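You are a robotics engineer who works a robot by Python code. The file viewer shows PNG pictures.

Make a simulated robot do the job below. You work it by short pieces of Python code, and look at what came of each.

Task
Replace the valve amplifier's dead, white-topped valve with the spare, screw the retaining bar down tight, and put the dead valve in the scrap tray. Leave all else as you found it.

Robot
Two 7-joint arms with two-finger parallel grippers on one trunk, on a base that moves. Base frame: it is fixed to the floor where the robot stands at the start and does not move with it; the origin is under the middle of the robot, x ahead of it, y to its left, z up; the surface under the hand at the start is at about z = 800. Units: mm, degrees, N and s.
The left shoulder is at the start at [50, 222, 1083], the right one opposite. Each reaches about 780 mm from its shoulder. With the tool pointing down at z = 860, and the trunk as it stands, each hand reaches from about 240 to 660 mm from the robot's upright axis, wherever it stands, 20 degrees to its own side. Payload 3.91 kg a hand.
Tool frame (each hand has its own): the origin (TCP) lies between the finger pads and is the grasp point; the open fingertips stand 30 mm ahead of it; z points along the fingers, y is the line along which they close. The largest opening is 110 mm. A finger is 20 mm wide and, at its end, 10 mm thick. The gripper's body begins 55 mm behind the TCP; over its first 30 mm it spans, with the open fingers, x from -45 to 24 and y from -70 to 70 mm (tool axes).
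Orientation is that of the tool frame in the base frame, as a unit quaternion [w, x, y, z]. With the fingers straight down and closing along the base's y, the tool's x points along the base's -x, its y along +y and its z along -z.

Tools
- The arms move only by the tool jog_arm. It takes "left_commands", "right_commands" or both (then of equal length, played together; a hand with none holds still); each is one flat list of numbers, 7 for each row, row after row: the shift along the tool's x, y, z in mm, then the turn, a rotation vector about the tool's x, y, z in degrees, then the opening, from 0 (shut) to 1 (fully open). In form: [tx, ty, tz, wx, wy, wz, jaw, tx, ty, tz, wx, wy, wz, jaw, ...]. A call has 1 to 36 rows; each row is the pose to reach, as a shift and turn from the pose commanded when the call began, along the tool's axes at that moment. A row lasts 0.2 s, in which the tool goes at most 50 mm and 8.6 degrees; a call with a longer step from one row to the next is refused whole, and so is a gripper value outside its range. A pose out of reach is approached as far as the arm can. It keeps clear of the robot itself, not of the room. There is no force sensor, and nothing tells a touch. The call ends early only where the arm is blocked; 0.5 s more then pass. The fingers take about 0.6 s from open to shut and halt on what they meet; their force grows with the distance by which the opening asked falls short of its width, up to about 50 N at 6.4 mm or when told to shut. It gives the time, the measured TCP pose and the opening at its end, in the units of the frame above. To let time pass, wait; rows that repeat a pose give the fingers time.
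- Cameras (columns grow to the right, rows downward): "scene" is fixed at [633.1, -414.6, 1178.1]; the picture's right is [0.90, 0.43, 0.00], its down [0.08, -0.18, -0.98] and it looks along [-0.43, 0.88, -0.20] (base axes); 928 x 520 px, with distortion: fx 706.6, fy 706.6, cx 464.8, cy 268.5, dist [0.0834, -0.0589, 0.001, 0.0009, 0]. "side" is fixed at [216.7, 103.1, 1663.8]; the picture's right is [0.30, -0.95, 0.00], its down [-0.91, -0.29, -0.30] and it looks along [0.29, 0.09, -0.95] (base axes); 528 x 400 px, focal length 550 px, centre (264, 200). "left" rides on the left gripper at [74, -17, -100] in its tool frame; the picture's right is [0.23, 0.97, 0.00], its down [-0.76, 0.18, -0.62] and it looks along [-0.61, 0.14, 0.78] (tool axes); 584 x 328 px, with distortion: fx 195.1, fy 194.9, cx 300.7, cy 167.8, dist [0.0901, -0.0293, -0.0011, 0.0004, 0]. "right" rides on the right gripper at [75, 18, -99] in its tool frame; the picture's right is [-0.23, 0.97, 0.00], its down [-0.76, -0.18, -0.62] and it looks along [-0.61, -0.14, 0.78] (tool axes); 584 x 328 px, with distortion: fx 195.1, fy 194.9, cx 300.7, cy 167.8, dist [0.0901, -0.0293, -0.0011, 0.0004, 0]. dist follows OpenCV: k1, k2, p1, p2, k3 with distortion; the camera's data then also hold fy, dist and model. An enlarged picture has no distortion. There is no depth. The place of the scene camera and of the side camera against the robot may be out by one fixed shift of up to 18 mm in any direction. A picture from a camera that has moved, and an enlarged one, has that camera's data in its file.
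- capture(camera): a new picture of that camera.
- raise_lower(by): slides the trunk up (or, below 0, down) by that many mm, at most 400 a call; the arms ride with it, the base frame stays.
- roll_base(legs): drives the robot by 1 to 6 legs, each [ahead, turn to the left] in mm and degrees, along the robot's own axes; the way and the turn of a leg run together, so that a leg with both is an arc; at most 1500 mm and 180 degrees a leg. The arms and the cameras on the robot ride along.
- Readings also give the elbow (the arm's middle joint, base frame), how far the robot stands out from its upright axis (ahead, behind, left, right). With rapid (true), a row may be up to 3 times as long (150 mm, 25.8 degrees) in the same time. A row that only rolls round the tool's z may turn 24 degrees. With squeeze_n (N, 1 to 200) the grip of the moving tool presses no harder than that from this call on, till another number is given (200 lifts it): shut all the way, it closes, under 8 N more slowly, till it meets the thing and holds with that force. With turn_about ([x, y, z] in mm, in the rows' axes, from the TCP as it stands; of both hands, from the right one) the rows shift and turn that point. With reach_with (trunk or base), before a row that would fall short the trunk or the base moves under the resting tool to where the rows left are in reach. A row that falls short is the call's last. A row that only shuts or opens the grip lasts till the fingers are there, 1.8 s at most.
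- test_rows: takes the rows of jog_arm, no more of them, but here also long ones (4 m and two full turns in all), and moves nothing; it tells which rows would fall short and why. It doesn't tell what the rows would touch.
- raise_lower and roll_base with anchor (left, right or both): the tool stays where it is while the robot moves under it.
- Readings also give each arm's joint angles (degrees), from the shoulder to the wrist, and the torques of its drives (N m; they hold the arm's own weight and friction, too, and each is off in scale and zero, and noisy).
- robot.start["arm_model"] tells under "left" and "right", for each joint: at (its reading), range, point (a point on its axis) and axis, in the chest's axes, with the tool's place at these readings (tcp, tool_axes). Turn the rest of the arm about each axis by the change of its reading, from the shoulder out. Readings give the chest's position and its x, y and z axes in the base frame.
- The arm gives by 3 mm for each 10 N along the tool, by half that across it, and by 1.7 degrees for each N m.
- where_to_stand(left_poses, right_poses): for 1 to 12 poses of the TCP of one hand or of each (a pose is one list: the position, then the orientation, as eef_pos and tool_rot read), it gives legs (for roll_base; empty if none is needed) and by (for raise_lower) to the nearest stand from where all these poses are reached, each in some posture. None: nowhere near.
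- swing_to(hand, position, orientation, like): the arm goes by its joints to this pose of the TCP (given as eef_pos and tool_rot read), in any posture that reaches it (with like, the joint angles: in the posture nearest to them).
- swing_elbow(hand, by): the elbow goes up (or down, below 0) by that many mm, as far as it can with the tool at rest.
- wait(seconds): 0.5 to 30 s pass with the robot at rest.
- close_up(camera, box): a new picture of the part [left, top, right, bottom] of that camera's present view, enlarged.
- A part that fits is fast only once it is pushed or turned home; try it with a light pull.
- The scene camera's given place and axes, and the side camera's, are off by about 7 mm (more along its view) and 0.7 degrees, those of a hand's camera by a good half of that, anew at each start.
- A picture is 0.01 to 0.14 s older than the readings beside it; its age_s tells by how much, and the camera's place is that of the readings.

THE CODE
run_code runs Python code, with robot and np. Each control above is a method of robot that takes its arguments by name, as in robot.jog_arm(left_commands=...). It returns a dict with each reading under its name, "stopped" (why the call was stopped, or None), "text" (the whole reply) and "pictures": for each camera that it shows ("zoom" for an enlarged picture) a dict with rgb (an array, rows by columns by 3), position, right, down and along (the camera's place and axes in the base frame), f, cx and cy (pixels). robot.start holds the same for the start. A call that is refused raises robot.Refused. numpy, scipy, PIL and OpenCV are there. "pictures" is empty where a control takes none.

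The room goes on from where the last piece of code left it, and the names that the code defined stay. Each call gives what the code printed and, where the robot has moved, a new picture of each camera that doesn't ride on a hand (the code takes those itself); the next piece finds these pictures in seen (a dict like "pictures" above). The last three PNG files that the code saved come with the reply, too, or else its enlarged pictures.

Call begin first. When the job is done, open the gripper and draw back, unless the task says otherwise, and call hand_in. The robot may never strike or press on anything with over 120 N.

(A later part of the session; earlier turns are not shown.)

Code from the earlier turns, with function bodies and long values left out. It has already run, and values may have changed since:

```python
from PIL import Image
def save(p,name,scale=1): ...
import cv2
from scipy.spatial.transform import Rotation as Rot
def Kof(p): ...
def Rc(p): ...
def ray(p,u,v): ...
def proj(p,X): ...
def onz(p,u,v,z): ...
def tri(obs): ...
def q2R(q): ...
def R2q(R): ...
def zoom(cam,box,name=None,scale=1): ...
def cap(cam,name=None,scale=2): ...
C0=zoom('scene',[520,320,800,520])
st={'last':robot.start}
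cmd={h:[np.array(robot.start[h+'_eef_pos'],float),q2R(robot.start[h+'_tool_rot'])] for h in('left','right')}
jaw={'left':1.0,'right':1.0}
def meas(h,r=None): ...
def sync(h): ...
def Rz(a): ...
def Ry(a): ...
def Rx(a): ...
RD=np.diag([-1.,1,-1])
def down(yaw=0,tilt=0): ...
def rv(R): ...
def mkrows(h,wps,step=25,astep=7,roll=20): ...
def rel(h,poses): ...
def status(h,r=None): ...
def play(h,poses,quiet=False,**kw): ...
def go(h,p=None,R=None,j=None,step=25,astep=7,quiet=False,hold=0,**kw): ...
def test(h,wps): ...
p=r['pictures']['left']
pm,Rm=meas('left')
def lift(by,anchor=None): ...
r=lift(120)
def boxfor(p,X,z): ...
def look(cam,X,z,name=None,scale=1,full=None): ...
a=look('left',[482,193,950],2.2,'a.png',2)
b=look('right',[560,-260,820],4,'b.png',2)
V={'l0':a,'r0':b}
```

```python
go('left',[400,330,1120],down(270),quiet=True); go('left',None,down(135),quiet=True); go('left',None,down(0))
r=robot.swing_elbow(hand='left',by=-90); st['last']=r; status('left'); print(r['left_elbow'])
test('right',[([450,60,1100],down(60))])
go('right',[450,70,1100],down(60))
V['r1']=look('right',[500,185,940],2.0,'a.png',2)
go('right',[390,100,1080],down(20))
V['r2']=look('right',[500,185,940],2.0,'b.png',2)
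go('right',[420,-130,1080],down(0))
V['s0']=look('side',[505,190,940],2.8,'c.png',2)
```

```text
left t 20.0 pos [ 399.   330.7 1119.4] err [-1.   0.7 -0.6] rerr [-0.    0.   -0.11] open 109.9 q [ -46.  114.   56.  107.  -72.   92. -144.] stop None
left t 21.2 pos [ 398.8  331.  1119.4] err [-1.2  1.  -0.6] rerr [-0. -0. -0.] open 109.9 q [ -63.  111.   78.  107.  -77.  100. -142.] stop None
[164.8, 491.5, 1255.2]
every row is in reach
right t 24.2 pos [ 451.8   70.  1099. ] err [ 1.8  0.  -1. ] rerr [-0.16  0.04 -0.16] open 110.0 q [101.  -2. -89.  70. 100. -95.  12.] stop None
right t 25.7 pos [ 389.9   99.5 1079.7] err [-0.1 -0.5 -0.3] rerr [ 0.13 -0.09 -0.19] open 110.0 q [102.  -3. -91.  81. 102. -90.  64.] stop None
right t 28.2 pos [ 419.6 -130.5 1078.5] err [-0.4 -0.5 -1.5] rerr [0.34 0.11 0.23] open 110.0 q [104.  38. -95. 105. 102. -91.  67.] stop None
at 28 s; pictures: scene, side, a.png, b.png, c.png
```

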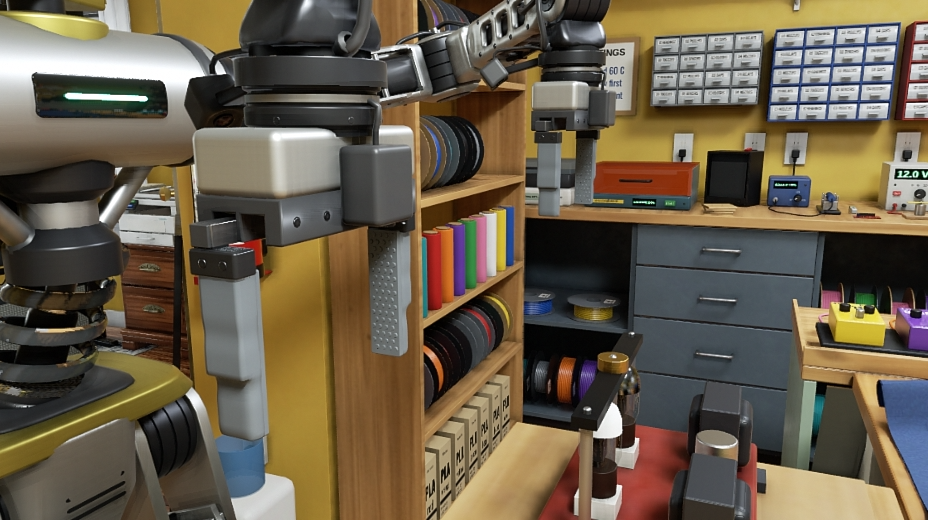

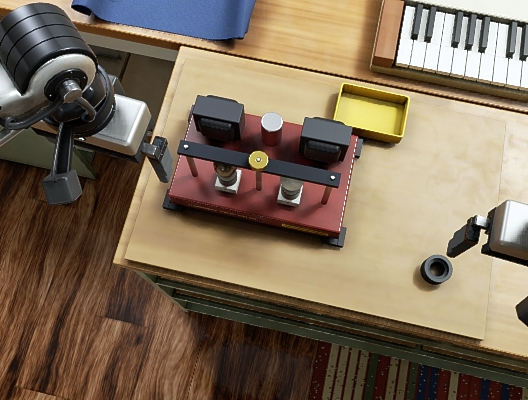

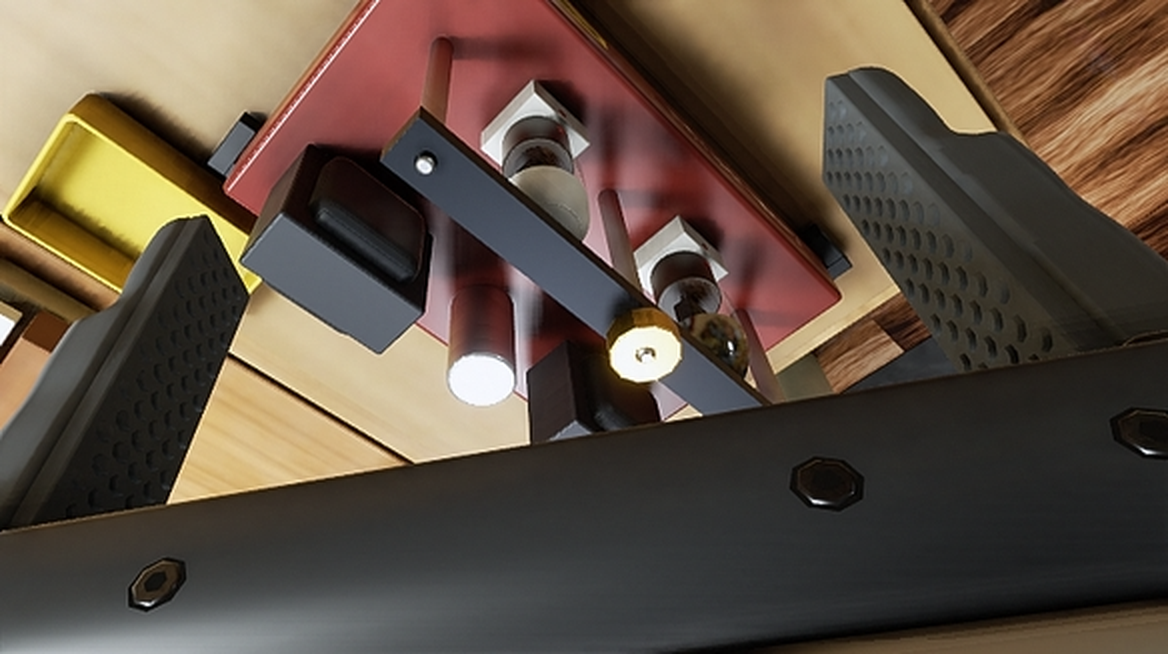

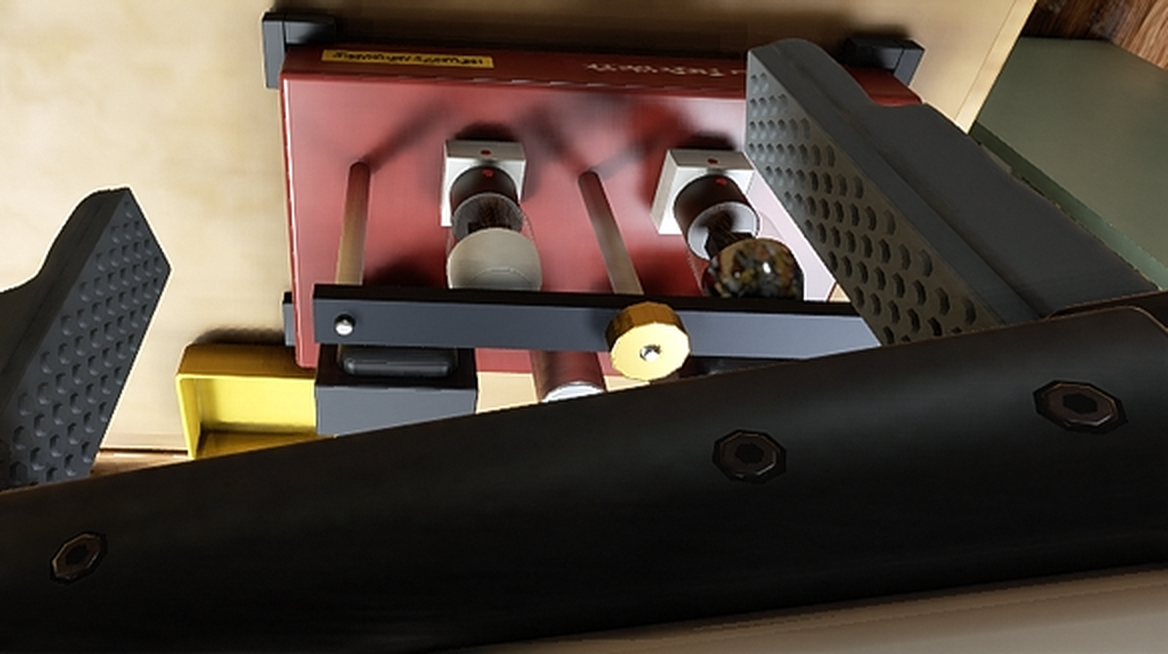

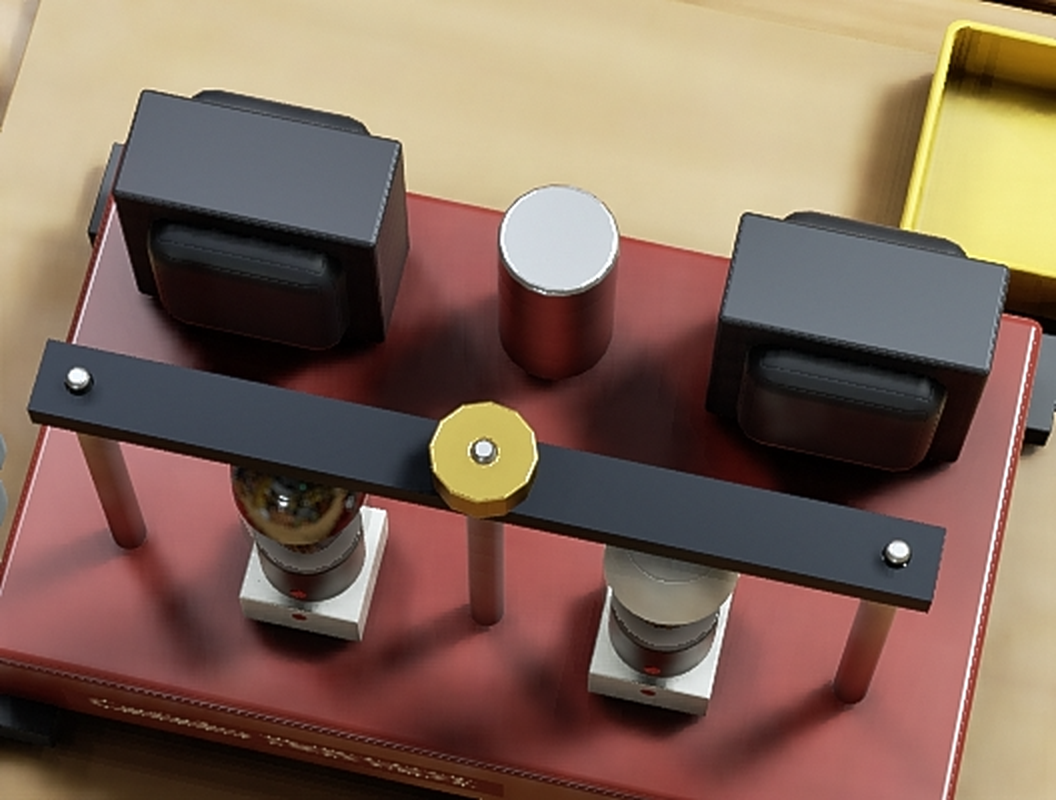

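```python
from scipy.optimize import least_squares
C0['cam']='scene'; V['c0']=C0
def h2(d,s=2): return {k:((u+.5)/s-.5,(v+.5)/s-.5) for k,(u,v) in d.items()}
OB={'l0':h2(dict(sC=(557,380),sR=(146,301),sL=(939,421),bRF=(98,254),bRB=(112,332),bLF=(987,388),bLB=(961,453),cap=(541,539),dotD=(433,177),dotG=(724,226))),
'l1':h2(dict(sC=(556,328),sL=(520,611),bLB=(492,626),bLF=(545,631),cap=(281,212))),
'l2':h2(dict(sC=(608,317),sL=(202,241),sR=(976,368),bLB=(158,191),bLF=(169,272),bRB=(1024,337),bRF=(992,403),gLB=(412,141),gRB=(516,156),dLB=(693,192),dRB=(793,207))),
'l3':h2(dict(sC=(612,367),sR=(562,632),bRF=(532,646),bRB=(584,651),cap=(861,334))),
's0':h2(dict(sC=(484,449),sL=(77,377),sR=(898,551),bLB=(49,340),bLF=(28,409),bRB=(946,528),bRF=(931,600),cap=(559,238),dotD=(648,692),dotG=(299,617),gRB=(387,510))),
'r1':h2(dict(sC=(646,355),sR=(425,163),bRF=(419,118),bRB=(381,161),cap=(481,379),dRB=(481,146))),
'r2':h2(dict(sC=(651,354),sR=(344,326),bRF=(314,298),bRB=(315,342),dotD=(485,153),dotG=(712,161))),
'c0':dict(sC=(347,93),sL=(395,35),sR=(279,230),bRF=(238,252),bRB=(306,259),bLB=(424,39),bLF=(373,35),cap=(611,305),dRB=(350,475),dLB=(367,428),gRB=(399,343),gLB=(413,308))}
CAL={c:np.zeros(6) for c in('left','right','scene','side')}
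def corr(p,cal=None,dv=None):
    c=CAL[p['cam']] if cal is None else cal
    R=Rc(p); q=dict(p); q['position']=np.array(p['position'],float)+R@c[:3]
    R2=R@Rot.from_rotvec(c[3:],degrees=True).as_matrix()
    if dv is not None:
        q['position']=q['position']+dv[:3]; R2=Rot.from_rotvec(dv[3:],degrees=True).as_matrix()@R2
    q['right'],q['down'],q['along']=R2.T; return q
def pin(p,X):
    Xc=(np.atleast_2d(X)-p['position'])@np.array([p['right'],p['down'],p['along']]).T
    return np.c_[p['f']*Xc[:,0]/Xc[:,2]+p['cx'],p.get('fy',p['f'])*Xc[:,1]/Xc[:,2]+p['cy']]
def BA(sp=0.7,sa=0.05,verbose=True):
    names=sorted({k for o in OB.values() for k in o}); cams=list(CAL); hv=[v for v in OB if V[v]['cam'] in cmd]
    X0=np.array([tri([(corr(V[v]),*o[k]) for v,o in OB.items() if k in o])[0] for k in names])
    x0=np.r_[X0.ravel(),np.concatenate([CAL[c] for c in cams]),np.zeros(6*len(hv))]
    n=len(names)*3
    def f(x,det=False):
        X=dict(zip(names,x[:n].reshape(-1,3))); cal=dict(zip(cams,x[n:n+24].reshape(4,6))); dv=dict(zip(hv,x[n+24:].reshape(-1,6)))
        res=[];D={}
        for v,o in OB.items():
            q=corr(V[v],cal[V[v]['cam']],dv.get(v)); e=pin(q,np.array([X[k] for k in o]))-np.array(list(o.values())); res.append(e.ravel()/0.6); D[v]=e
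        for c in cams: res.append(cal[c]/(np.array([3,3,3,.3,.3,.3]) if c in cmd else np.array([12,12,12,.6,.6,.6])))
        for v in hv: res.append(dv[v]/np.array([sp]*3+[sa]*3))
        return (X,cal,dv,D) if det else np.concatenate(res)
    s=least_squares(f,x0,loss='soft_l1',f_scale=2); X,cal,dv,D=f(s.x,True)
    sd=np.sqrt(np.diag(np.linalg.inv(s.jac.T@s.jac)))
    if verbose:
        for i,k in enumerate(names): print(k,X[k],sd[3*i:3*i+3])
        for i,c in enumerate(cams): print(c,cal[c],sd[n+6*i:n+6*i+6])
        for v in OB: print(v,'rms',np.sqrt((D[v]**2).mean()).round(2),'max',np.abs(D[v]).max().round(2),dv.get(v))
    return X,cal,dv
X,cal,dv=BA()
for v in dv:
    p=V[v]; off={'left':[74,-17,-100],'right':[75,18,-99]}[p['cam']]
    tcp=p['position']-p['meas'][1]@off
    print(v,'cam-cmd',tcp-p['cmd'][0],'meas-cmd',p['meas'][0]-p['cmd'][0],'BA-cmd',tcp+dv[v][:3]-p['cmd'][0])
```

```text
bLB [491.24 306.17 964.15] [0.61 1.52 4.13]
bLF [471.56 304.79 963.77] [0.58 1.5  4.14]
bRB [508.56  73.62 964.06] [0.71 1.58 4.07]
bRF [488.95  72.05 963.42] [0.61 1.6  4.08]
cap [580.64 195.69 912.65] [1.39 0.58 4.64]
dLB [508.49 159.58 868.66] [0.65 0.73 5.12]
dRB [511.99 123.32 870.64] [0.7  1.05 5.08]
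dotD [476.62 137.61 864.64] [0.79 0.87 5.53]
dotG [469.55 238.41 863.71] [0.87 0.9  5.67]
gLB [501.7  258.44 869.56] [0.65 1.04 5.14]
gRB [504.78 222.99 871.12] [0.6  0.64 5.11]
sC [490.2  189.35 976.52] [0.43 0.41 3.96]
sL [482.42 294.66 967.63] [0.55 1.38 4.09]
sR [497.63  83.67 967.05] [0.62 1.46 4.04]
left [ 0.17 -0.71  3.45  0.02 -0.1   0.1 ] [0.75 1.87 2.02 0.12 0.17 0.17]
right [-4.33  6.2   1.67 -0.32  0.06  0.1 ] [1.58 2.69 2.23 0.22 0.21 0.2 ]
scene [ 5.62 -3.31 -9.37 -0.27 -0.53  0.35] [2.82 3.66 8.01 0.16 0.22 0.17]
side [  2.31  -6.91 -21.48   0.27   0.33   0.44] [2.87 2.87 7.18 0.17 0.2  0.21]
l0 rms 0.42 max 1.07 [-0.27  0.03  0.64 -0.01  0.    0.02]
l1 rms 0.33 max 0.84 [-0.3   0.11 -0.61  0.    0.01  0.01]
l2 rms 0.43 max 0.78 [ 0.38  0.04 -0.15  0.   -0.01 -0.  ]
l3 rms 0.47 max 0.96 [-0.26 -0.66 -0.02 -0.01 -0.   -0.03]
s0 rms 0.27 max 0.54 None
r1 rms 0.46 max 0.95 [ 1.16  0.09  0.53  0.02 -0.02 -0.01]
r2 rms 0.23 max 0.39 [-0.51  0.35 -0.44  0.01  0.02  0.  ]
c0 rms 0.4 max 1.0 None
l0 cam-cmd [ 0.5   1.8  -2.62] meas-cmd [-0.4  2.1 -4. ] BA-cmd [ 0.23  1.83 -1.98]
l1 cam-cmd [-0.38  2.9  -1.95] meas-cmd [-1.7  2.  -2. ] BA-cmd [-0.68  3.01 -2.56]
l2 cam-cmd [-2.37  2.35 -2.05] meas-cmd [-0.9  2.  -3.7] BA-cmd [-1.98  2.4  -2.21]
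l3 cam-cmd [-2.24  1.54 -1.23] meas-cmd [-2.6  1.1 -1.5] BA-cmd [-2.5   0.88 -1.25]
r1 cam-cmd [-0.43 -0.16 -0.99] meas-cmd [ 1.8  0.  -1. ] BA-cmd [ 0.73 -0.07 -0.46]
r2 cam-cmd [ 1.12 -2.29  0.14] meas-cmd [-0.1 -0.5 -0.3] BA-cmd [ 0.61 -1.93 -0.29]
at 28 s; pictures: none, as the robot has not moved
```

```python
CAL.update(cal); LM=X
from PIL import ImageDraw
def ortho(p,c,half=25,res=0.08,ex=(0,-1,0),ey=(-1,0,0),grid=5,name=None,raw=False):
    q=p if raw else corr(p); ex=np.array(ex,float);ey=np.array(ey,float); c=np.array(c,float)
    hx,hy=(half,half) if np.isscalar(half) else half
    a=np.arange(-hx,hx,res); b=np.arange(-hy,hy,res); A,B=np.meshgrid(a,b); P=c+A[...,None]*ex+B[...,None]*ey
    uv=pin(q,P.reshape(-1,3)).reshape(len(b),len(a),2).astype(np.float32)
    im=cv2.remap(np.ascontiguousarray(p['rgb']).astype(np.uint8),uv[...,0],uv[...,1],cv2.INTER_CUBIC)
    I=Image.fromarray(im); d=ImageDraw.Draw(I)
    if grid:
        for g in np.arange(-(hx//grid)*grid,hx,grid):
            for k in np.arange(-(hy//grid)*grid,hy,grid):
                u,v=(g+hx)/res,(k+hy)/res; s=6 if (g==0 and k==0) else 2
                d.line([u-s,v,u+s,v],fill=(0,255,0)); d.line([u,v-s,u,v+s],fill=(0,255,0))
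    if name: I.save(name)
    return I
def montage(ims,name,cols=None):
    cols=cols or len(ims); w=max(i.width for i in ims);h=max(i.height for i in ims); rows=-(-len(ims)//cols)
    M=Image.new('RGB',(w*cols,h*rows))
    for k,i in enumerate(ims): M.paste(i,((k%cols)*w,(k//cols)*h))
    M.save(name)
def mark(p,pts,name,scale=2,col=(0,255,0),raw=False):
    q=p if raw else corr(p); I=Image.fromarray(np.asarray(p['rgb']).astype(np.uint8)); I=I.resize((int(I.width*scale),int(I.height*scale)),Image.LANCZOS); d=ImageDraw.Draw(I)
    for u,v in (pin(q,np.array(pts,float))+.5)*scale-.5:
        d.line([u-4,v,u+4,v],fill=col); d.line([u,v-4,u,v+4],fill=col)
    if name: I.save(name)
    return I
def tips(h,z=30):
    p,R=meas(h); w=st['last'][h+'_opening']/2
    return [p+R@np.array([x,y,z]) for x in(-10,10) for y in(-w,w)]
go('left',[490,189,1100],down(0),j=0.45,quiet=True)
go('left',[490,189,1030],down(0))
a=look('scene',[490,189,985],6); mark(a,tips('left'),'a.png',1.3)
b=look('left',[490,189,985],3); mark(b,tips('left'),'b.png',2)
c=look('left',[490,189,974],6)
montage([ortho(c,[490.2,189.3,974],20),ortho(V['s0'],[490.2,189.3,974],20)],'c.png')
```

```text
left t 31.1 pos [ 489.   188.1 1028.1] err [-1.  -0.9 -1.9] rerr [-0.11 -0.11 -0.  ] open 49.5 q [ -67.  145.   58.   91.  -70.   73. -133.] stop None
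at 31 s; pictures: scene, side, a.png, b.png, c.png
```

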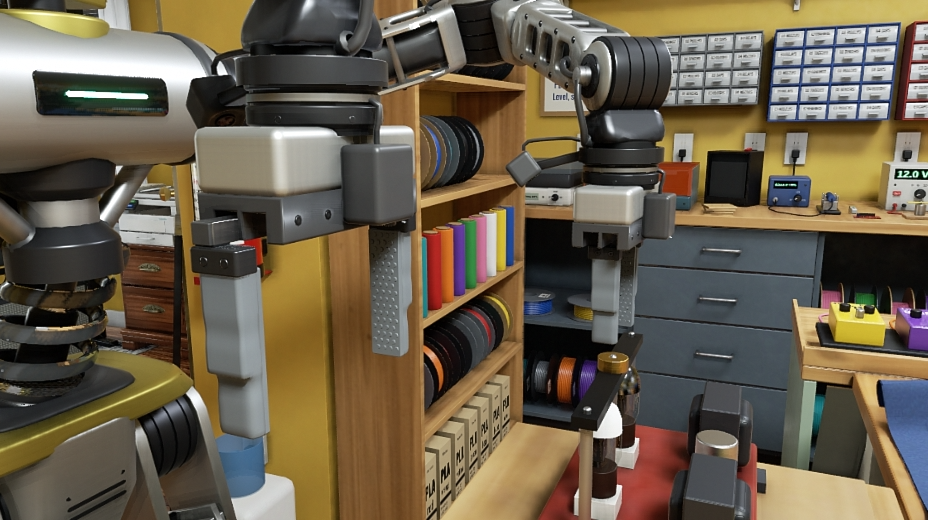

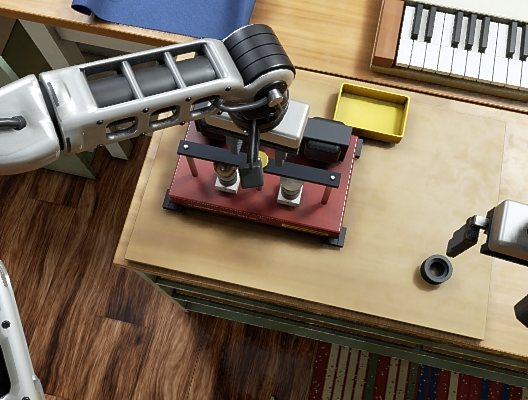

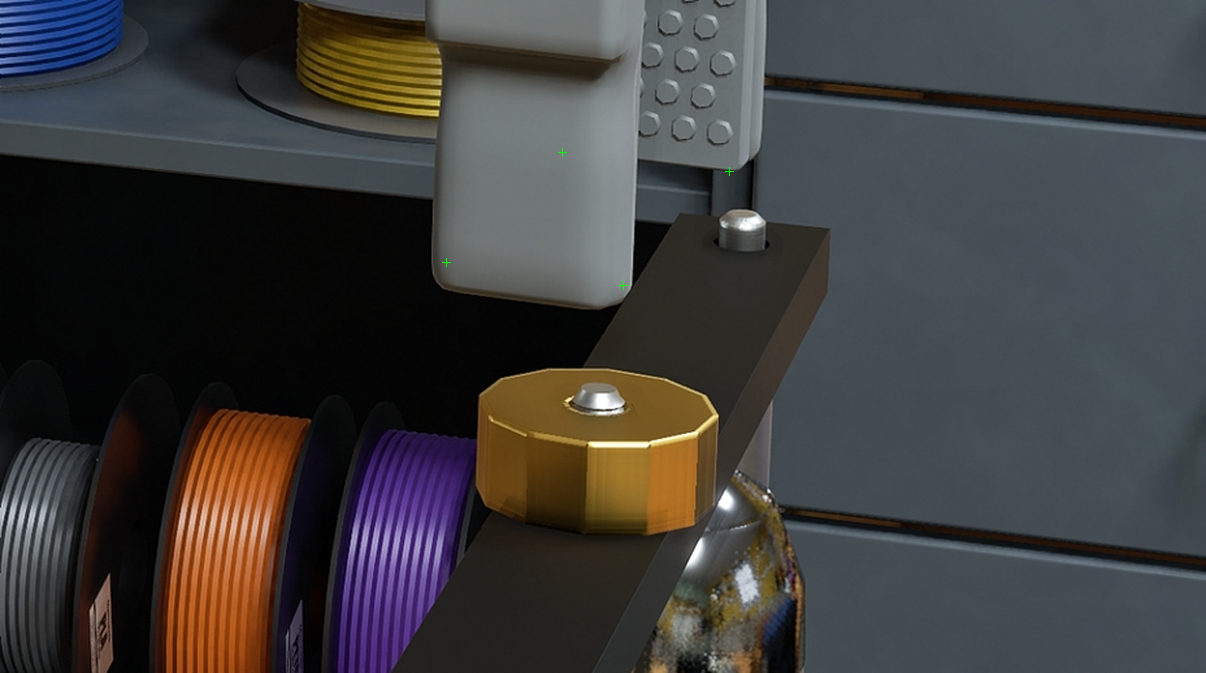

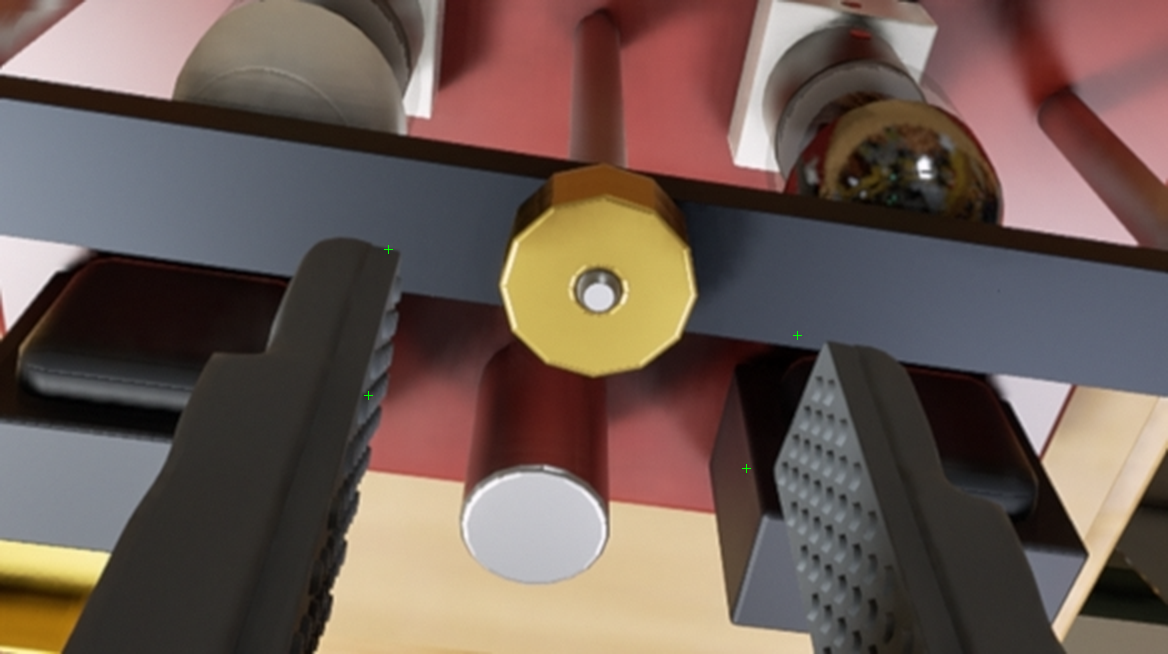

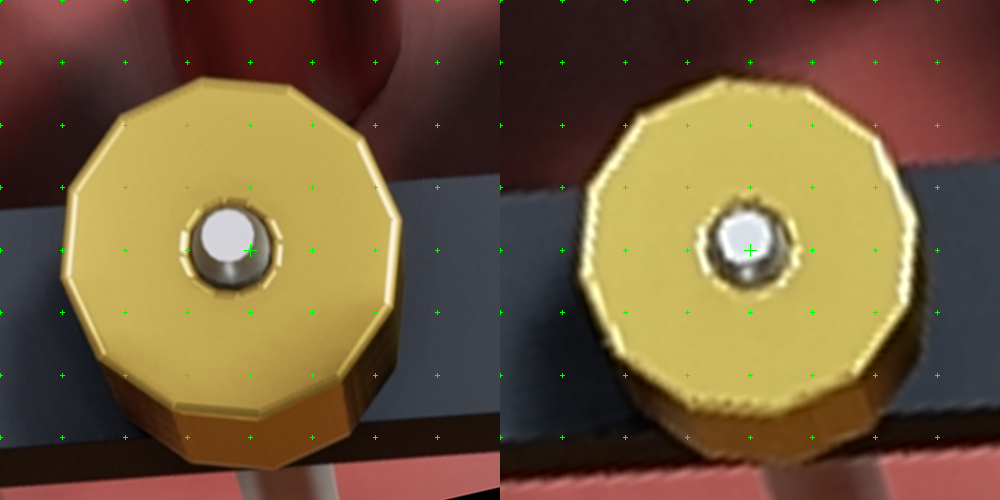

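```python
TC={'left':np.array([74.0,-17.3,-100.]),'right':np.array([75.4,17.5,-99.])}
def hv(p):
    q=dict(p); Rg=Rc(p); Rt=Rg@RC0[p['cam']].T; q['position']=p['cmd'][0]+Rt@TC[p['cam']]; q['Rt']=Rt; return q
RC0={h:q2R([0,0,1,0]).T@Rc(robot.start['pictures'][h]) for h in cmd}
for h in cmd:
    Ms=[V[v]['meas'][1].T@Rc(V[v]) for v in V if V[v]['cam']==h]; RC0[h]=Rot.from_matrix(Ms).mean().as_matrix(); print(h,[rv(RC0[h].T@M) for M in Ms])
ims=[];NV=[]
go('left',[490.5,189,1012],down(-5.5))
for yaw in (-5.5,84.5,174.5,264.5):
    go('left',None,down(yaw)); c=look('left',[490,189,974],6); NV.append(c)
    ims.append(ortho(hv(c),[490.5,189,974+2],18))
montage(ims,'a.png',2)
a=look('scene',[490,189,975],6,'b.png')
```

```text
left [array([ 0.15, -0.08,  0.09]), array([-0.  , -0.04, -0.01]), array([-0.14,  0.05, -0.02]), array([-0.02,  0.06, -0.06])]
right [array([ 0.04, -0.04,  0.01]), array([-0.04, -0.02,  0.06]), array([ 0.01,  0.06, -0.08])]
left t 31.8 pos [ 489.9  187.9 1009.9] err [-0.6 -1.1 -2.1] rerr [ 0.   -0.   -0.12] open 49.5 q [ -67.  146.   55.   90.  -70.   69. -139.] stop None
left t 32.1 pos [ 489.8  188.4 1010.2] err [-0.7 -0.6 -1.8] rerr [-0.    0.   -0.12] open 49.5 q [ -67.  146.   55.   90.  -70.   69. -139.] stop None
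left t 33.5 pos [ 488.4  191.  1009.8] err [-2.1  2.  -2.2] rerr [0.17 0.15 0.07] open 49.5 q [-65. 147.  52.  91. -67.  68. -50.] stop None
left t 35.1 pos [ 488.   191.2 1009.3] err [-2.5  2.2 -2.7] rerr [-0.23  0.01 -0.12] open 49.5 q [-64. 147.  52.  91. -67.  68.  40.] stop None
left t 36.7 pos [ 488.9  190.  1009.4] err [-1.6  1.  -2.6] rerr [-0.08  0.08 -0.18] open 49.5 q [-65. 147.  52.  91. -68.  68. 130.] stop None
at 37 s; pictures: scene, side, a.png, b.png
```

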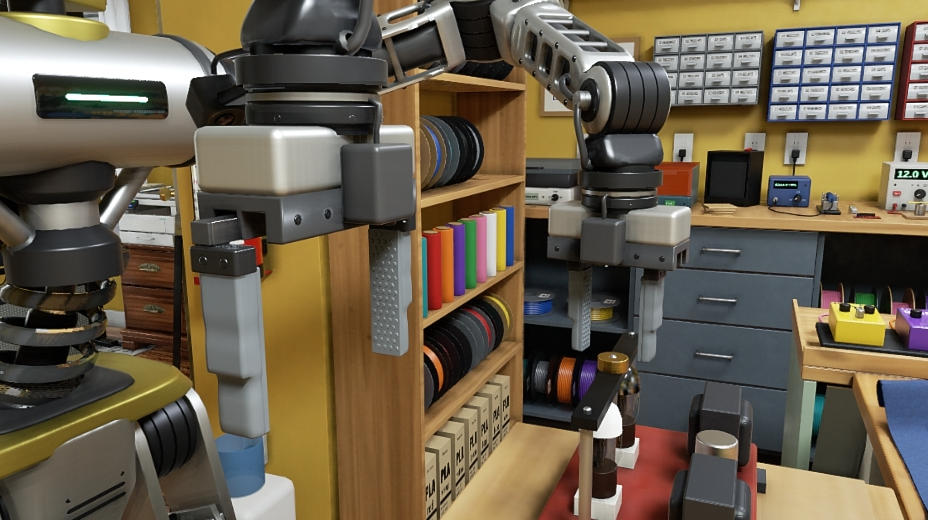

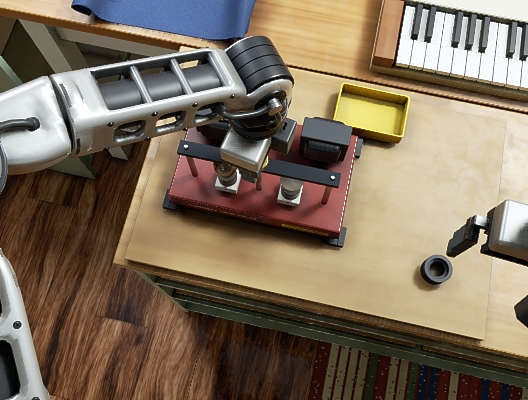

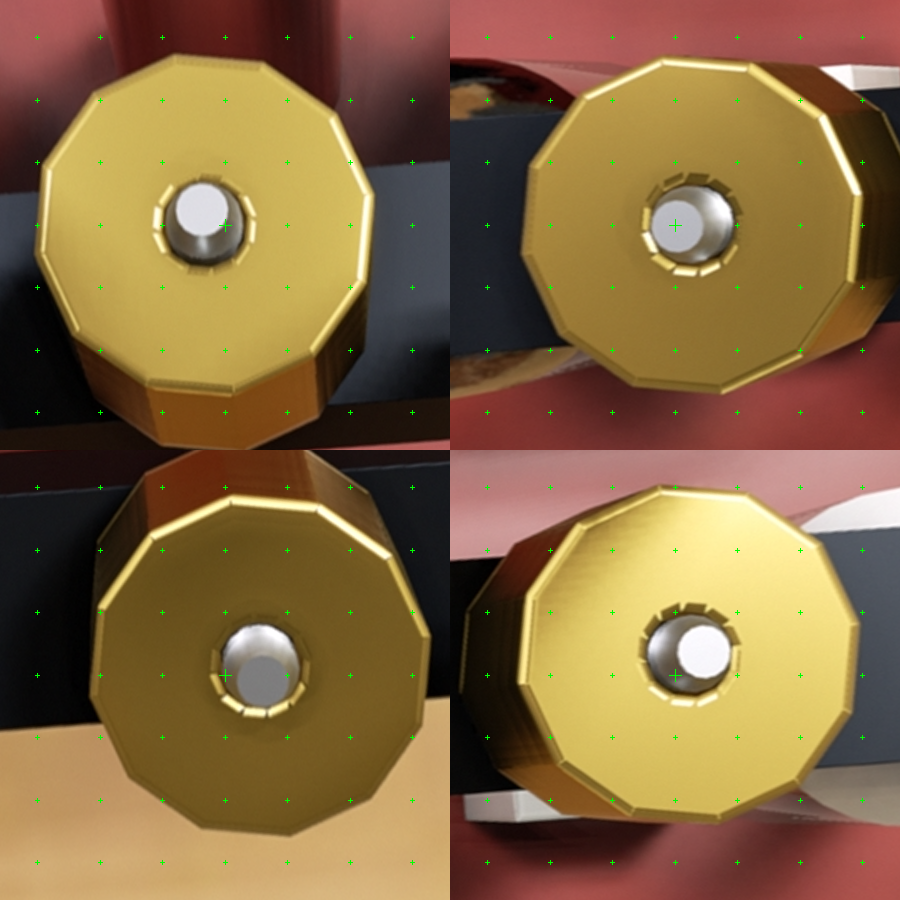

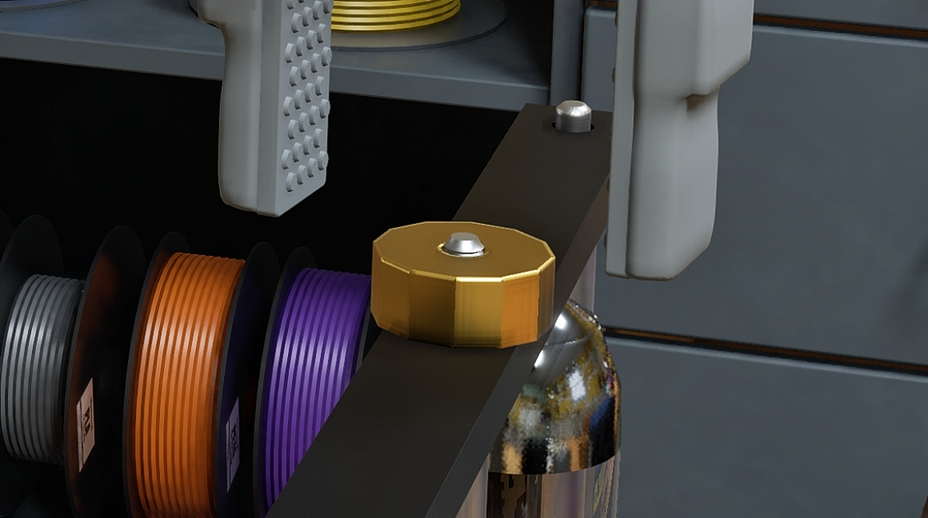

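```python
AM=robot.start['arm_model']
def fk(h,q,chest=None):
    m=AM[h]; R=np.eye(3); t=np.zeros(3); pts=[]
    for i in range(7):
        a=np.array(m['axis'][i]);a=a/np.linalg.norm(a); p=np.array(m['point'][i]); pts.append(R@p+t)
        Ri=Rot.from_rotvec(a*(q[i]-m['at'][i]),degrees=True).as_matrix()
        t=t+R@(p-Ri@p); R=R@Ri
    c=np.array(st['last']['chest position']) if chest is None else chest
    return R@np.array(m['tcp'])+t+c, R@np.array(m['tool_axes']).T, np.array(pts)+c
def ik(h,p,R,q0,chest=None,w=0.02):
    lo,hi=np.array(AM[h]['range']).T
    def f(q):
        a,b,_=fk(h,q,chest); return np.r_[a-p,5*rv(b.T@R),w*(q-q0)]
    s=least_squares(f,np.clip(q0,lo+1,hi-1),bounds=(lo,hi)); return s.x,np.linalg.norm(s.fun[:6])
go('left',[490,189,1120],quiet=True); go('left',None,down(135),quiet=True); go('left',None,down(0),quiet=True)
go('left',[300,400,1150],down(0))
q=np.array(st['last']['left_joint angles']); print(fk('left',q)[0],fk('left',q)[2][3],st['last']['left_elbow'])
q2=np.array([q[0]+180,180-q[1],q[2]-180,*q[3:]]); print(q2,fk('left',q2)[0])
for s in np.linspace(0,1,9):
    a,b,c=fk('left',q+(q2-q)*s); print(a,b[:,2],c[3])
print(ik('left',[490,189,997],down(0),np.array([105,33,-100,91,-80,80,-135.])))
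```

```text
left t 44.7 pos [ 300.5  401.9 1146.9] err [ 0.5  1.9 -3.1] rerr [-0.11  0.   -0.  ] open 49.5 q [ -27.   90.   56.  118.  -76.  115. -149.] stop None
[ 300.63  402.69 1147.18] [  67.63  519.76 1212.4 ] [67.9, 519.7, 1211.6]
[ 152.7   90.  -124.5  117.8  -75.9  114.6 -149.1] [ 300.68  402.71 1147.18]
[ 300.63  402.69 1147.18] [ 0. -0. -1.] [  67.63  519.76 1212.4 ]
[ 300.63  402.69 1147.17] [ 0. -0. -1.] [  67.63  519.75 1212.39]
[ 300.63  402.69 1147.16] [ 0. -0. -1.] [  67.64  519.75 1212.38]
[ 300.64  402.69 1147.15] [ 0. -0. -1.] [  67.65  519.75 1212.38]
[ 300.65  402.69 1147.15] [ 0. -0. -1.] [  67.66  519.75 1212.38]
[ 300.66  402.7  1147.15] [ 0. -0. -1.] [  67.66  519.75 1212.39]
[ 300.67  402.7  1147.16] [ 0. -0. -1.] [  67.67  519.75 1212.39]
[ 300.67  402.71 1147.17] [ 0. -0. -1.] [  67.67  519.76 1212.4 ]
[ 300.68  402.71 1147.18] [ 0. -0. -1.] [  67.67  519.76 1212.41]
(array([  99.31,   38.69, -106.39,   90.27,  -82.66,   79.52, -130.13]), np.float64(0.0010038136124180602))
at 45 s; pictures: scene, side
```

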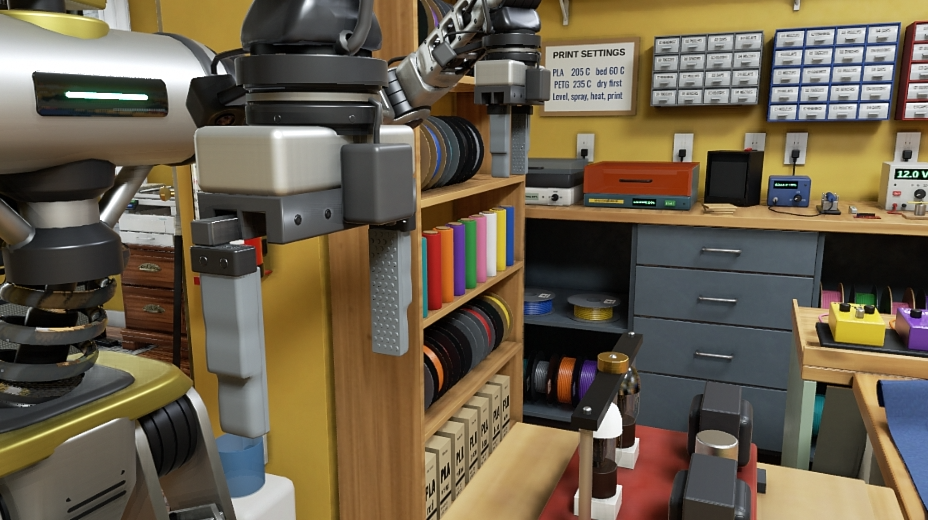

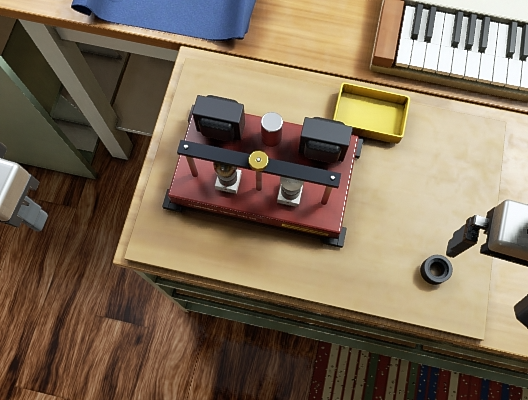

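```python
def swing(h,p,R,like):
    r=robot.swing_to(hand=h,position=[float(x) for x in p],orientation=R2q(R),like=[float(x) for x in like]); st['last']=r
    cmd[h]=[np.array(p,float),R.copy()]; status(h); return r
qt,e=ik('left',[330,380,1130],down(0),np.array([125,80,-110,115,-78,105,-145.])); print(qt,e)
r=swing('left',[330,380,1130],down(0),qt); print(r['text'])
go('left',[489.5,189,1100],down(-5.5))
go('left',[489.5,189,1012],down(-5.5))
ims=[];NV=[]
for yaw in (-5.5,84.5,174.5,264.5):
    go('left',None,down(yaw)); c=look('left',[490,189,974],6); NV.append(c)
    print('   fk',fk('left',c['joints'],np.array([0.2,0.4,1203.2]))[0],'camtcp',c['position']-hv(c)['Rt']@TC['left'])
    ims.append(ortho(hv(c),[489.5,189,974],18))
montage(ims,'a.png',2)
```

```text
[ 128.61   84.16 -106.88  116.54  -76.6   107.47 -146.13] 0.0007670576145771351
left t 49.9 pos [ 329.7  379.3 1129.6] err [-0.3 -0.7 -0.4] rerr [-0.11  0.34 -0.23] open 49.5 q [ -66.   95.   88.  117.  -78.  108. -146.] stop None
clock: 49.9
left_eef_pos: [329.7, 379.3, 1129.6]
left_tool_rot: [-0.003, 0.002, 1.0, -0.001]
left_opening: 49.5
left_joint angles: [-65.8, 95.4, 87.6, 116.7, -77.5, 108.4, -146.0]
left_joint torques: [5.61, 4.78, 5.27, -0.78, 0.01, 0.16, -0.03]
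left_elbow: [94.7, 516.5, 1227.1]
right_eef_pos: [421.1, -130.0, 1078.7]
right_tool_rot: [0.001, -0.002, 1.0, 0.0]
right_opening: 110.0
right_joint angles: [103.8, 37.7, -95.3, 105.5, 101.3, -90.2, 67.1]
right_joint torques: [13.16, -1.77, 7.07, -0.53, 0.16, -0.14, 0.15]
right_elbow: [290.2, -388.7, 1262.4]
trunk travel left (down, up): [-445.0, 37.0]
robot x, y, heading: [0.0, -0.2, 0.1]
stands out: [465.0, 293.0, 578.0, 449.0]
chest position: [-0.4, -0.1, 1206.6]
chest axes: [[1.0, 0.0, -0.0001], [0.0, 1.0, 0.0], [0.0001, 0.0, 1.0]]
left t 52.7 pos [ 488.7  187.3 1099.5] err [-0.8 -1.7 -0.5] rerr [ 0.11 -0.01  0.34] open 49.5 q [ -59.  146.   60.   88.  -64.   80. -140.] stop None
left t 54.0 pos [ 491.   190.  1011.8] err [ 1.5  1.  -0.2] rerr [ 0.11 -0.01  0.34] open 49.5 q [ -66.  146.   54.   90.  -69.   69. -139.] stop None
left t 54.3 pos [ 491.   190.  1011.6] err [ 1.5  1.  -0.4] rerr [ 0.11 -0.01  0.34] open 49.5 q [ -66.  146.   54.   90.  -69.   69. -139.] stop None
   fk [ 490.9   189.89 1008.53] camtcp [ 490.39  189.68 1010.81]
left t 55.9 pos [ 489.   188.5 1012.9] err [-0.5 -0.5  0.9] rerr [ 0.09  0.24 -0.09] open 49.5 q [-66. 147.  53.  90. -68.  69. -49.] stop None
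   fk [ 490.05  188.87 1009.56] camtcp [ 488.62  189.46 1012.88]
left t 57.4 pos [ 489.8  188.9 1012.4] err [ 0.3 -0.1  0.4] rerr [-0.11  0.01  0.11] open 49.5 q [-66. 147.  53.  90. -68.  68.  41.] stop None
   fk [ 489.16  189.68 1008.12] camtcp [ 488.65  188.04 1010.39]
left t 58.9 pos [ 489.6  187.7 1012.3] err [ 0.1 -1.3  0.3] rerr [-0.01 -0.16  0.23] open 49.5 q [-66. 147.  53.  91. -69.  68. 131.] stop None
   fk [ 489.73  188.38 1008.26] camtcp [ 488.98  188.34 1012.  ]
at 59 s; pictures: scene, side, a.png
```

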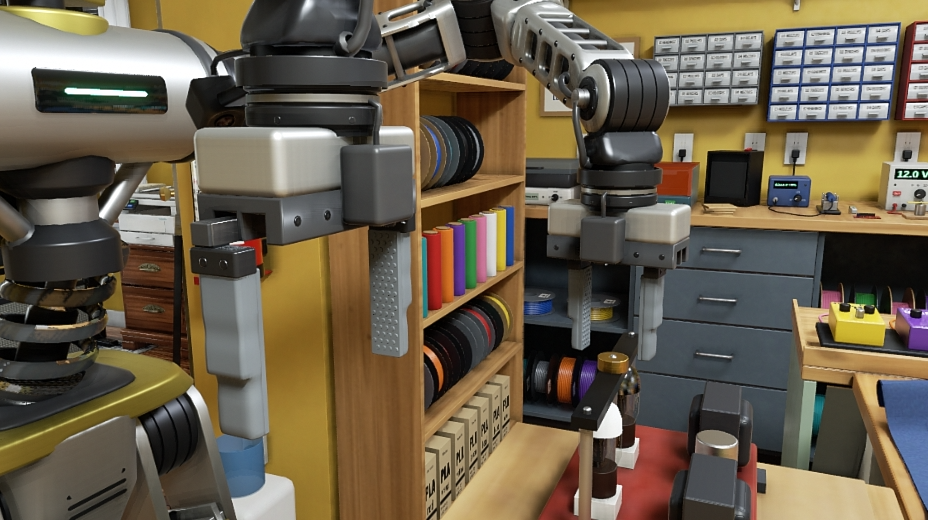

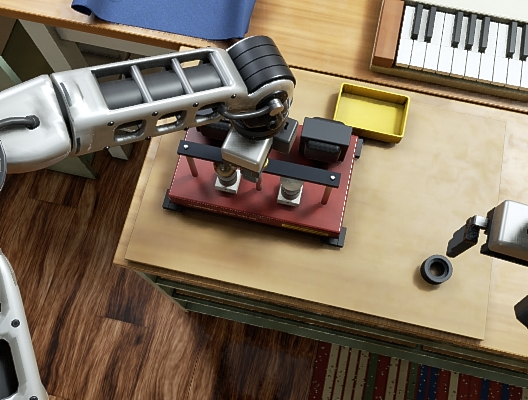

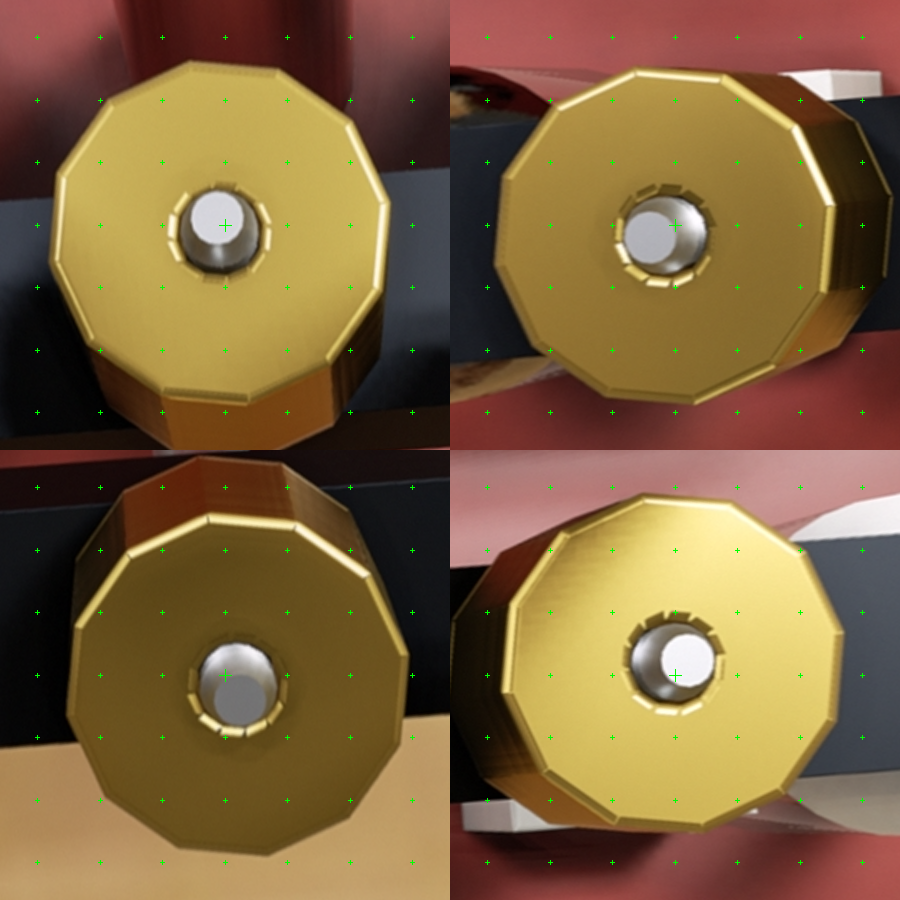

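```python
go('left',[490,189,1120],quiet=True); go('left',None,down(135),quiet=True); go('left',None,down(0),quiet=True)
go('left',[330,400,1130],down(0))
qt,e=ik('left',[400,350,1130],down(0),np.array([100,60,-92,105,-85,100,-135.])); print(qt,e)
q=np.array(st['last']['left_joint angles'])
for s in np.linspace(0,1,7):
    a,b,c=fk('left',q+(qt-q)*s); print(a,b[:,2],c[3])
r=swing('left',[400,350,1130],down(0),qt); print(r['text'])
```

```text
left t 66.8 pos [ 330.7  396.9 1131.6] err [ 0.7 -3.1  1.6] rerr [-0.23 -0.34  0.  ] open 49.5 q [ -31.   94.   51.  115.  -78.  106. -150.] stop None
[ 105.48   70.42  -87.41  105.1   -80.26  105.14 -143.9 ] 0.0016286379907273951
[ 330.2   399.43 1132.75] [ 0.01 -0.   -1.  ] [  80.73  519.29 1235.66]
[ 327.03  412.05 1121.36] [ 0.01 -0.07 -1.  ] [  69.47  521.28 1217.98]
[ 333.3   408.47 1107.5 ] [ 0.01 -0.14 -0.99] [  73.99  520.87 1197.73]
[ 348.39  391.94 1098.37] [ 0.   -0.19 -0.98] [  93.15  517.92 1184.46]
[ 367.73  370.05 1098.65] [-0.01 -0.18 -0.98] [ 120.94  512.63 1185.85]
[ 386.14  352.8  1109.35] [-0.01 -0.12 -0.99] [ 148.06  505.56 1205.43]
[ 400.  350. 1130.] [ 0.  0. -1.] [ 164.46  497.44 1241.55]
left t 72.0 pos [ 400.6  350.6 1128.3] err [ 0.6  0.6 -1.7] rerr [-0.11  0.23  0.23] open 49.5 q [ -68.  110.   88.  103.  -78.  106. -144.] stop None
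clock: 72.0
left_eef_pos: [400.6, 350.6, 1128.3]
left_tool_rot: [-0.002, -0.002, 1.0, -0.001]
left_opening: 49.5
left_joint angles: [-67.7, 110.5, 87.7, 103.2, -77.7, 106.2, -144.5]
left_joint torques: [9.51, 4.52, 6.0, -0.9, 0.01, 0.04, -0.01]
left_elbow: [165.0, 494.9, 1235.6]
right_eef_pos: [420.2, -130.7, 1077.2]
right_tool_rot: [0.001, -0.002, 1.0, 0.0]
right_opening: 110.0
right_joint angles: [106.4, 37.5, -95.4, 104.7, 103.8, -91.2, 66.6]
right_joint torques: [13.79, -2.93, 7.7, -1.33, 0.08, -0.02, 0.1]
right_elbow: [290.1, -384.8, 1257.8]
trunk travel left (down, up): [-431.0, 52.0]
robot x, y, heading: [0.0, -0.2, 0.1]
stands out: [465.0, 293.0, 556.0, 448.0]
chest position: [-0.4, -0.3, 1188.1]
chest axes: [[1.0, 0.0, 0.0003], [0.0, 1.0, 0.0001], [-0.0003, -0.0001, 1.0]]
at 72 s; pictures: scene, side
```

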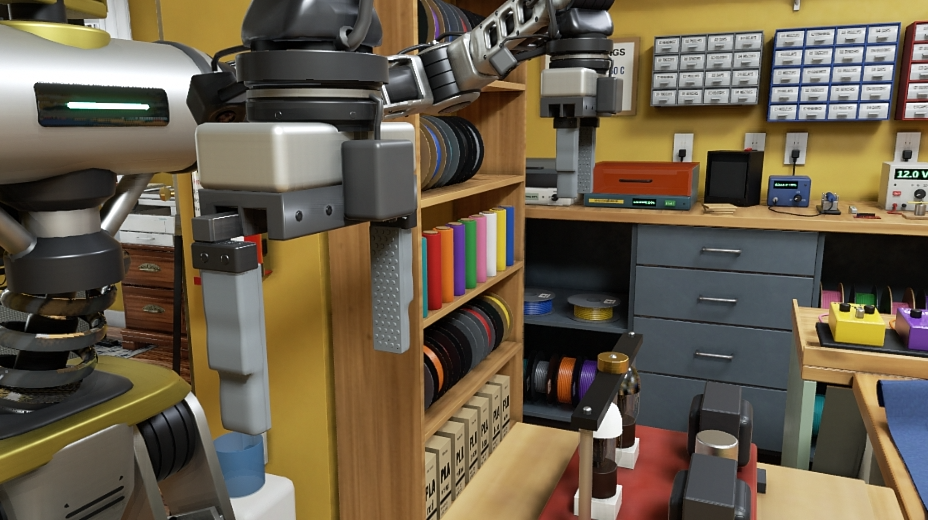

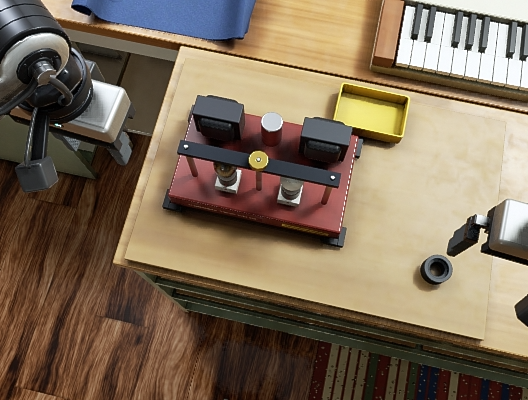

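```python
def elb(h,by):
    r=robot.swing_elbow(hand=h,by=by); st['last']=r; status(h); print('elbow',r[h+'_elbow'],'chest',r['chest position']); return r
go('left',[315,400,1070],down(0)); print(st['last']['left_elbow'],st['last']['chest position'])
elb('left',60)
go('left',[300,400,1030],down(0)); print(st['last']['left_elbow'],st['last']['chest position'])
```

```text
left t 73.5 pos [ 315.7  400.5 1070. ] err [0.7 0.5 0. ] rerr [ 0.   -0.11  0.11] open 49.5 q [ -61.   88.   76.  120.  -83.  104. -151.] stop None
[59.2, 520.3, 1189.2] [-0.1, -0.3, 1188.4]
left t 73.9 pos [ 316.   400.6 1070.2] err [1.  0.6 0.2] rerr [0.   0.   0.11] open 49.5 q [ -61.   88.   76.  120.  -83.  104. -150.] stop None
elbow [59.5, 519.0, 1188.3] chest [-0.1, -0.2, 1188.4]
left t 74.8 pos [ 301.6  399.  1030.4] err [ 1.6 -1.   0.4] rerr [0.   0.   0.11] open 49.5 q [ -62.   84.   71.  124.  -87.   99. -151.] stop None
[43.5, 519.9, 1175.2] [-1.1, 0.9, 1184.1]
at 75 s; pictures: scene, side
```

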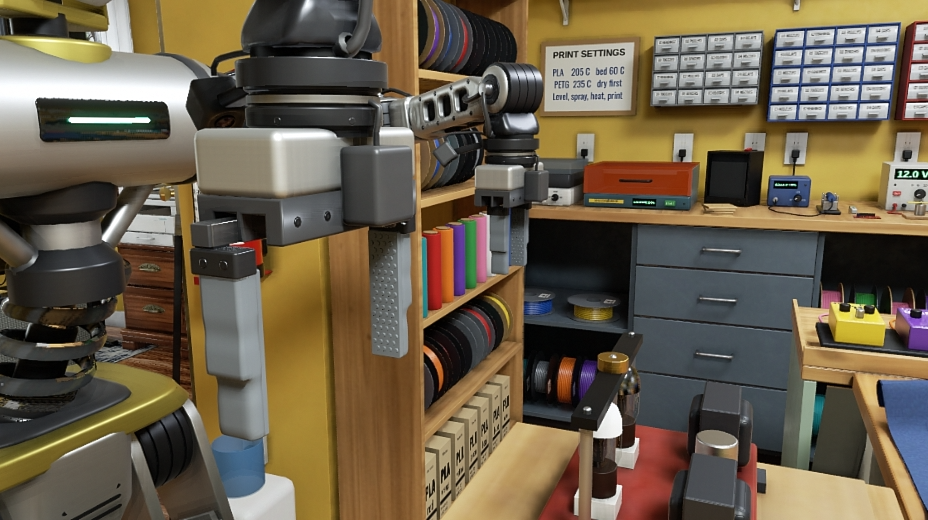

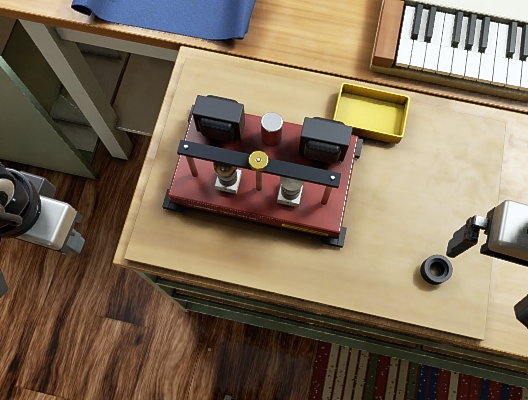

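```python
elb('left',-80)
go('left',[340,340,1030],down(0)); print(st['last']['left_elbow'],st['last']['chest position'])
go('left',[370,280,1040],down(0)); print(st['last']['left_elbow'],st['last']['chest position'])
```

```text
left t 76.6 pos [ 301.7  398.9 1030.6] err [ 1.7 -1.1  0.6] rerr [0.   0.   0.11] open 49.5 q [  -4.   71.   23.  124.  -96.  115. -152.] stop None
elbow [60.5, 507.5, 1100.9] chest [-0.0, 0.1, 1191.1]
left t 77.8 pos [ 339.7  340.6 1029.8] err [-0.3  0.6 -0.2] rerr [0.23 0.23 0.23] open 49.5 q [ -20.  112.   18.  123.  -75.   76. -142.] stop None
[108.1, 497.1, 1285.7] [-0.6, -0.0, 1184.9]
left t 78.9 pos [ 369.6  280.4 1040.4] err [-0.4  0.4  0.4] rerr [0.11 0.23 0.23] open 49.5 q [ -32.  127.   28.  120.  -67.   68. -136.] stop None
[164.7, 456.0, 1331.0] [-0.5, -0.1, 1184.9]
at 79 s; pictures: scene, side
```

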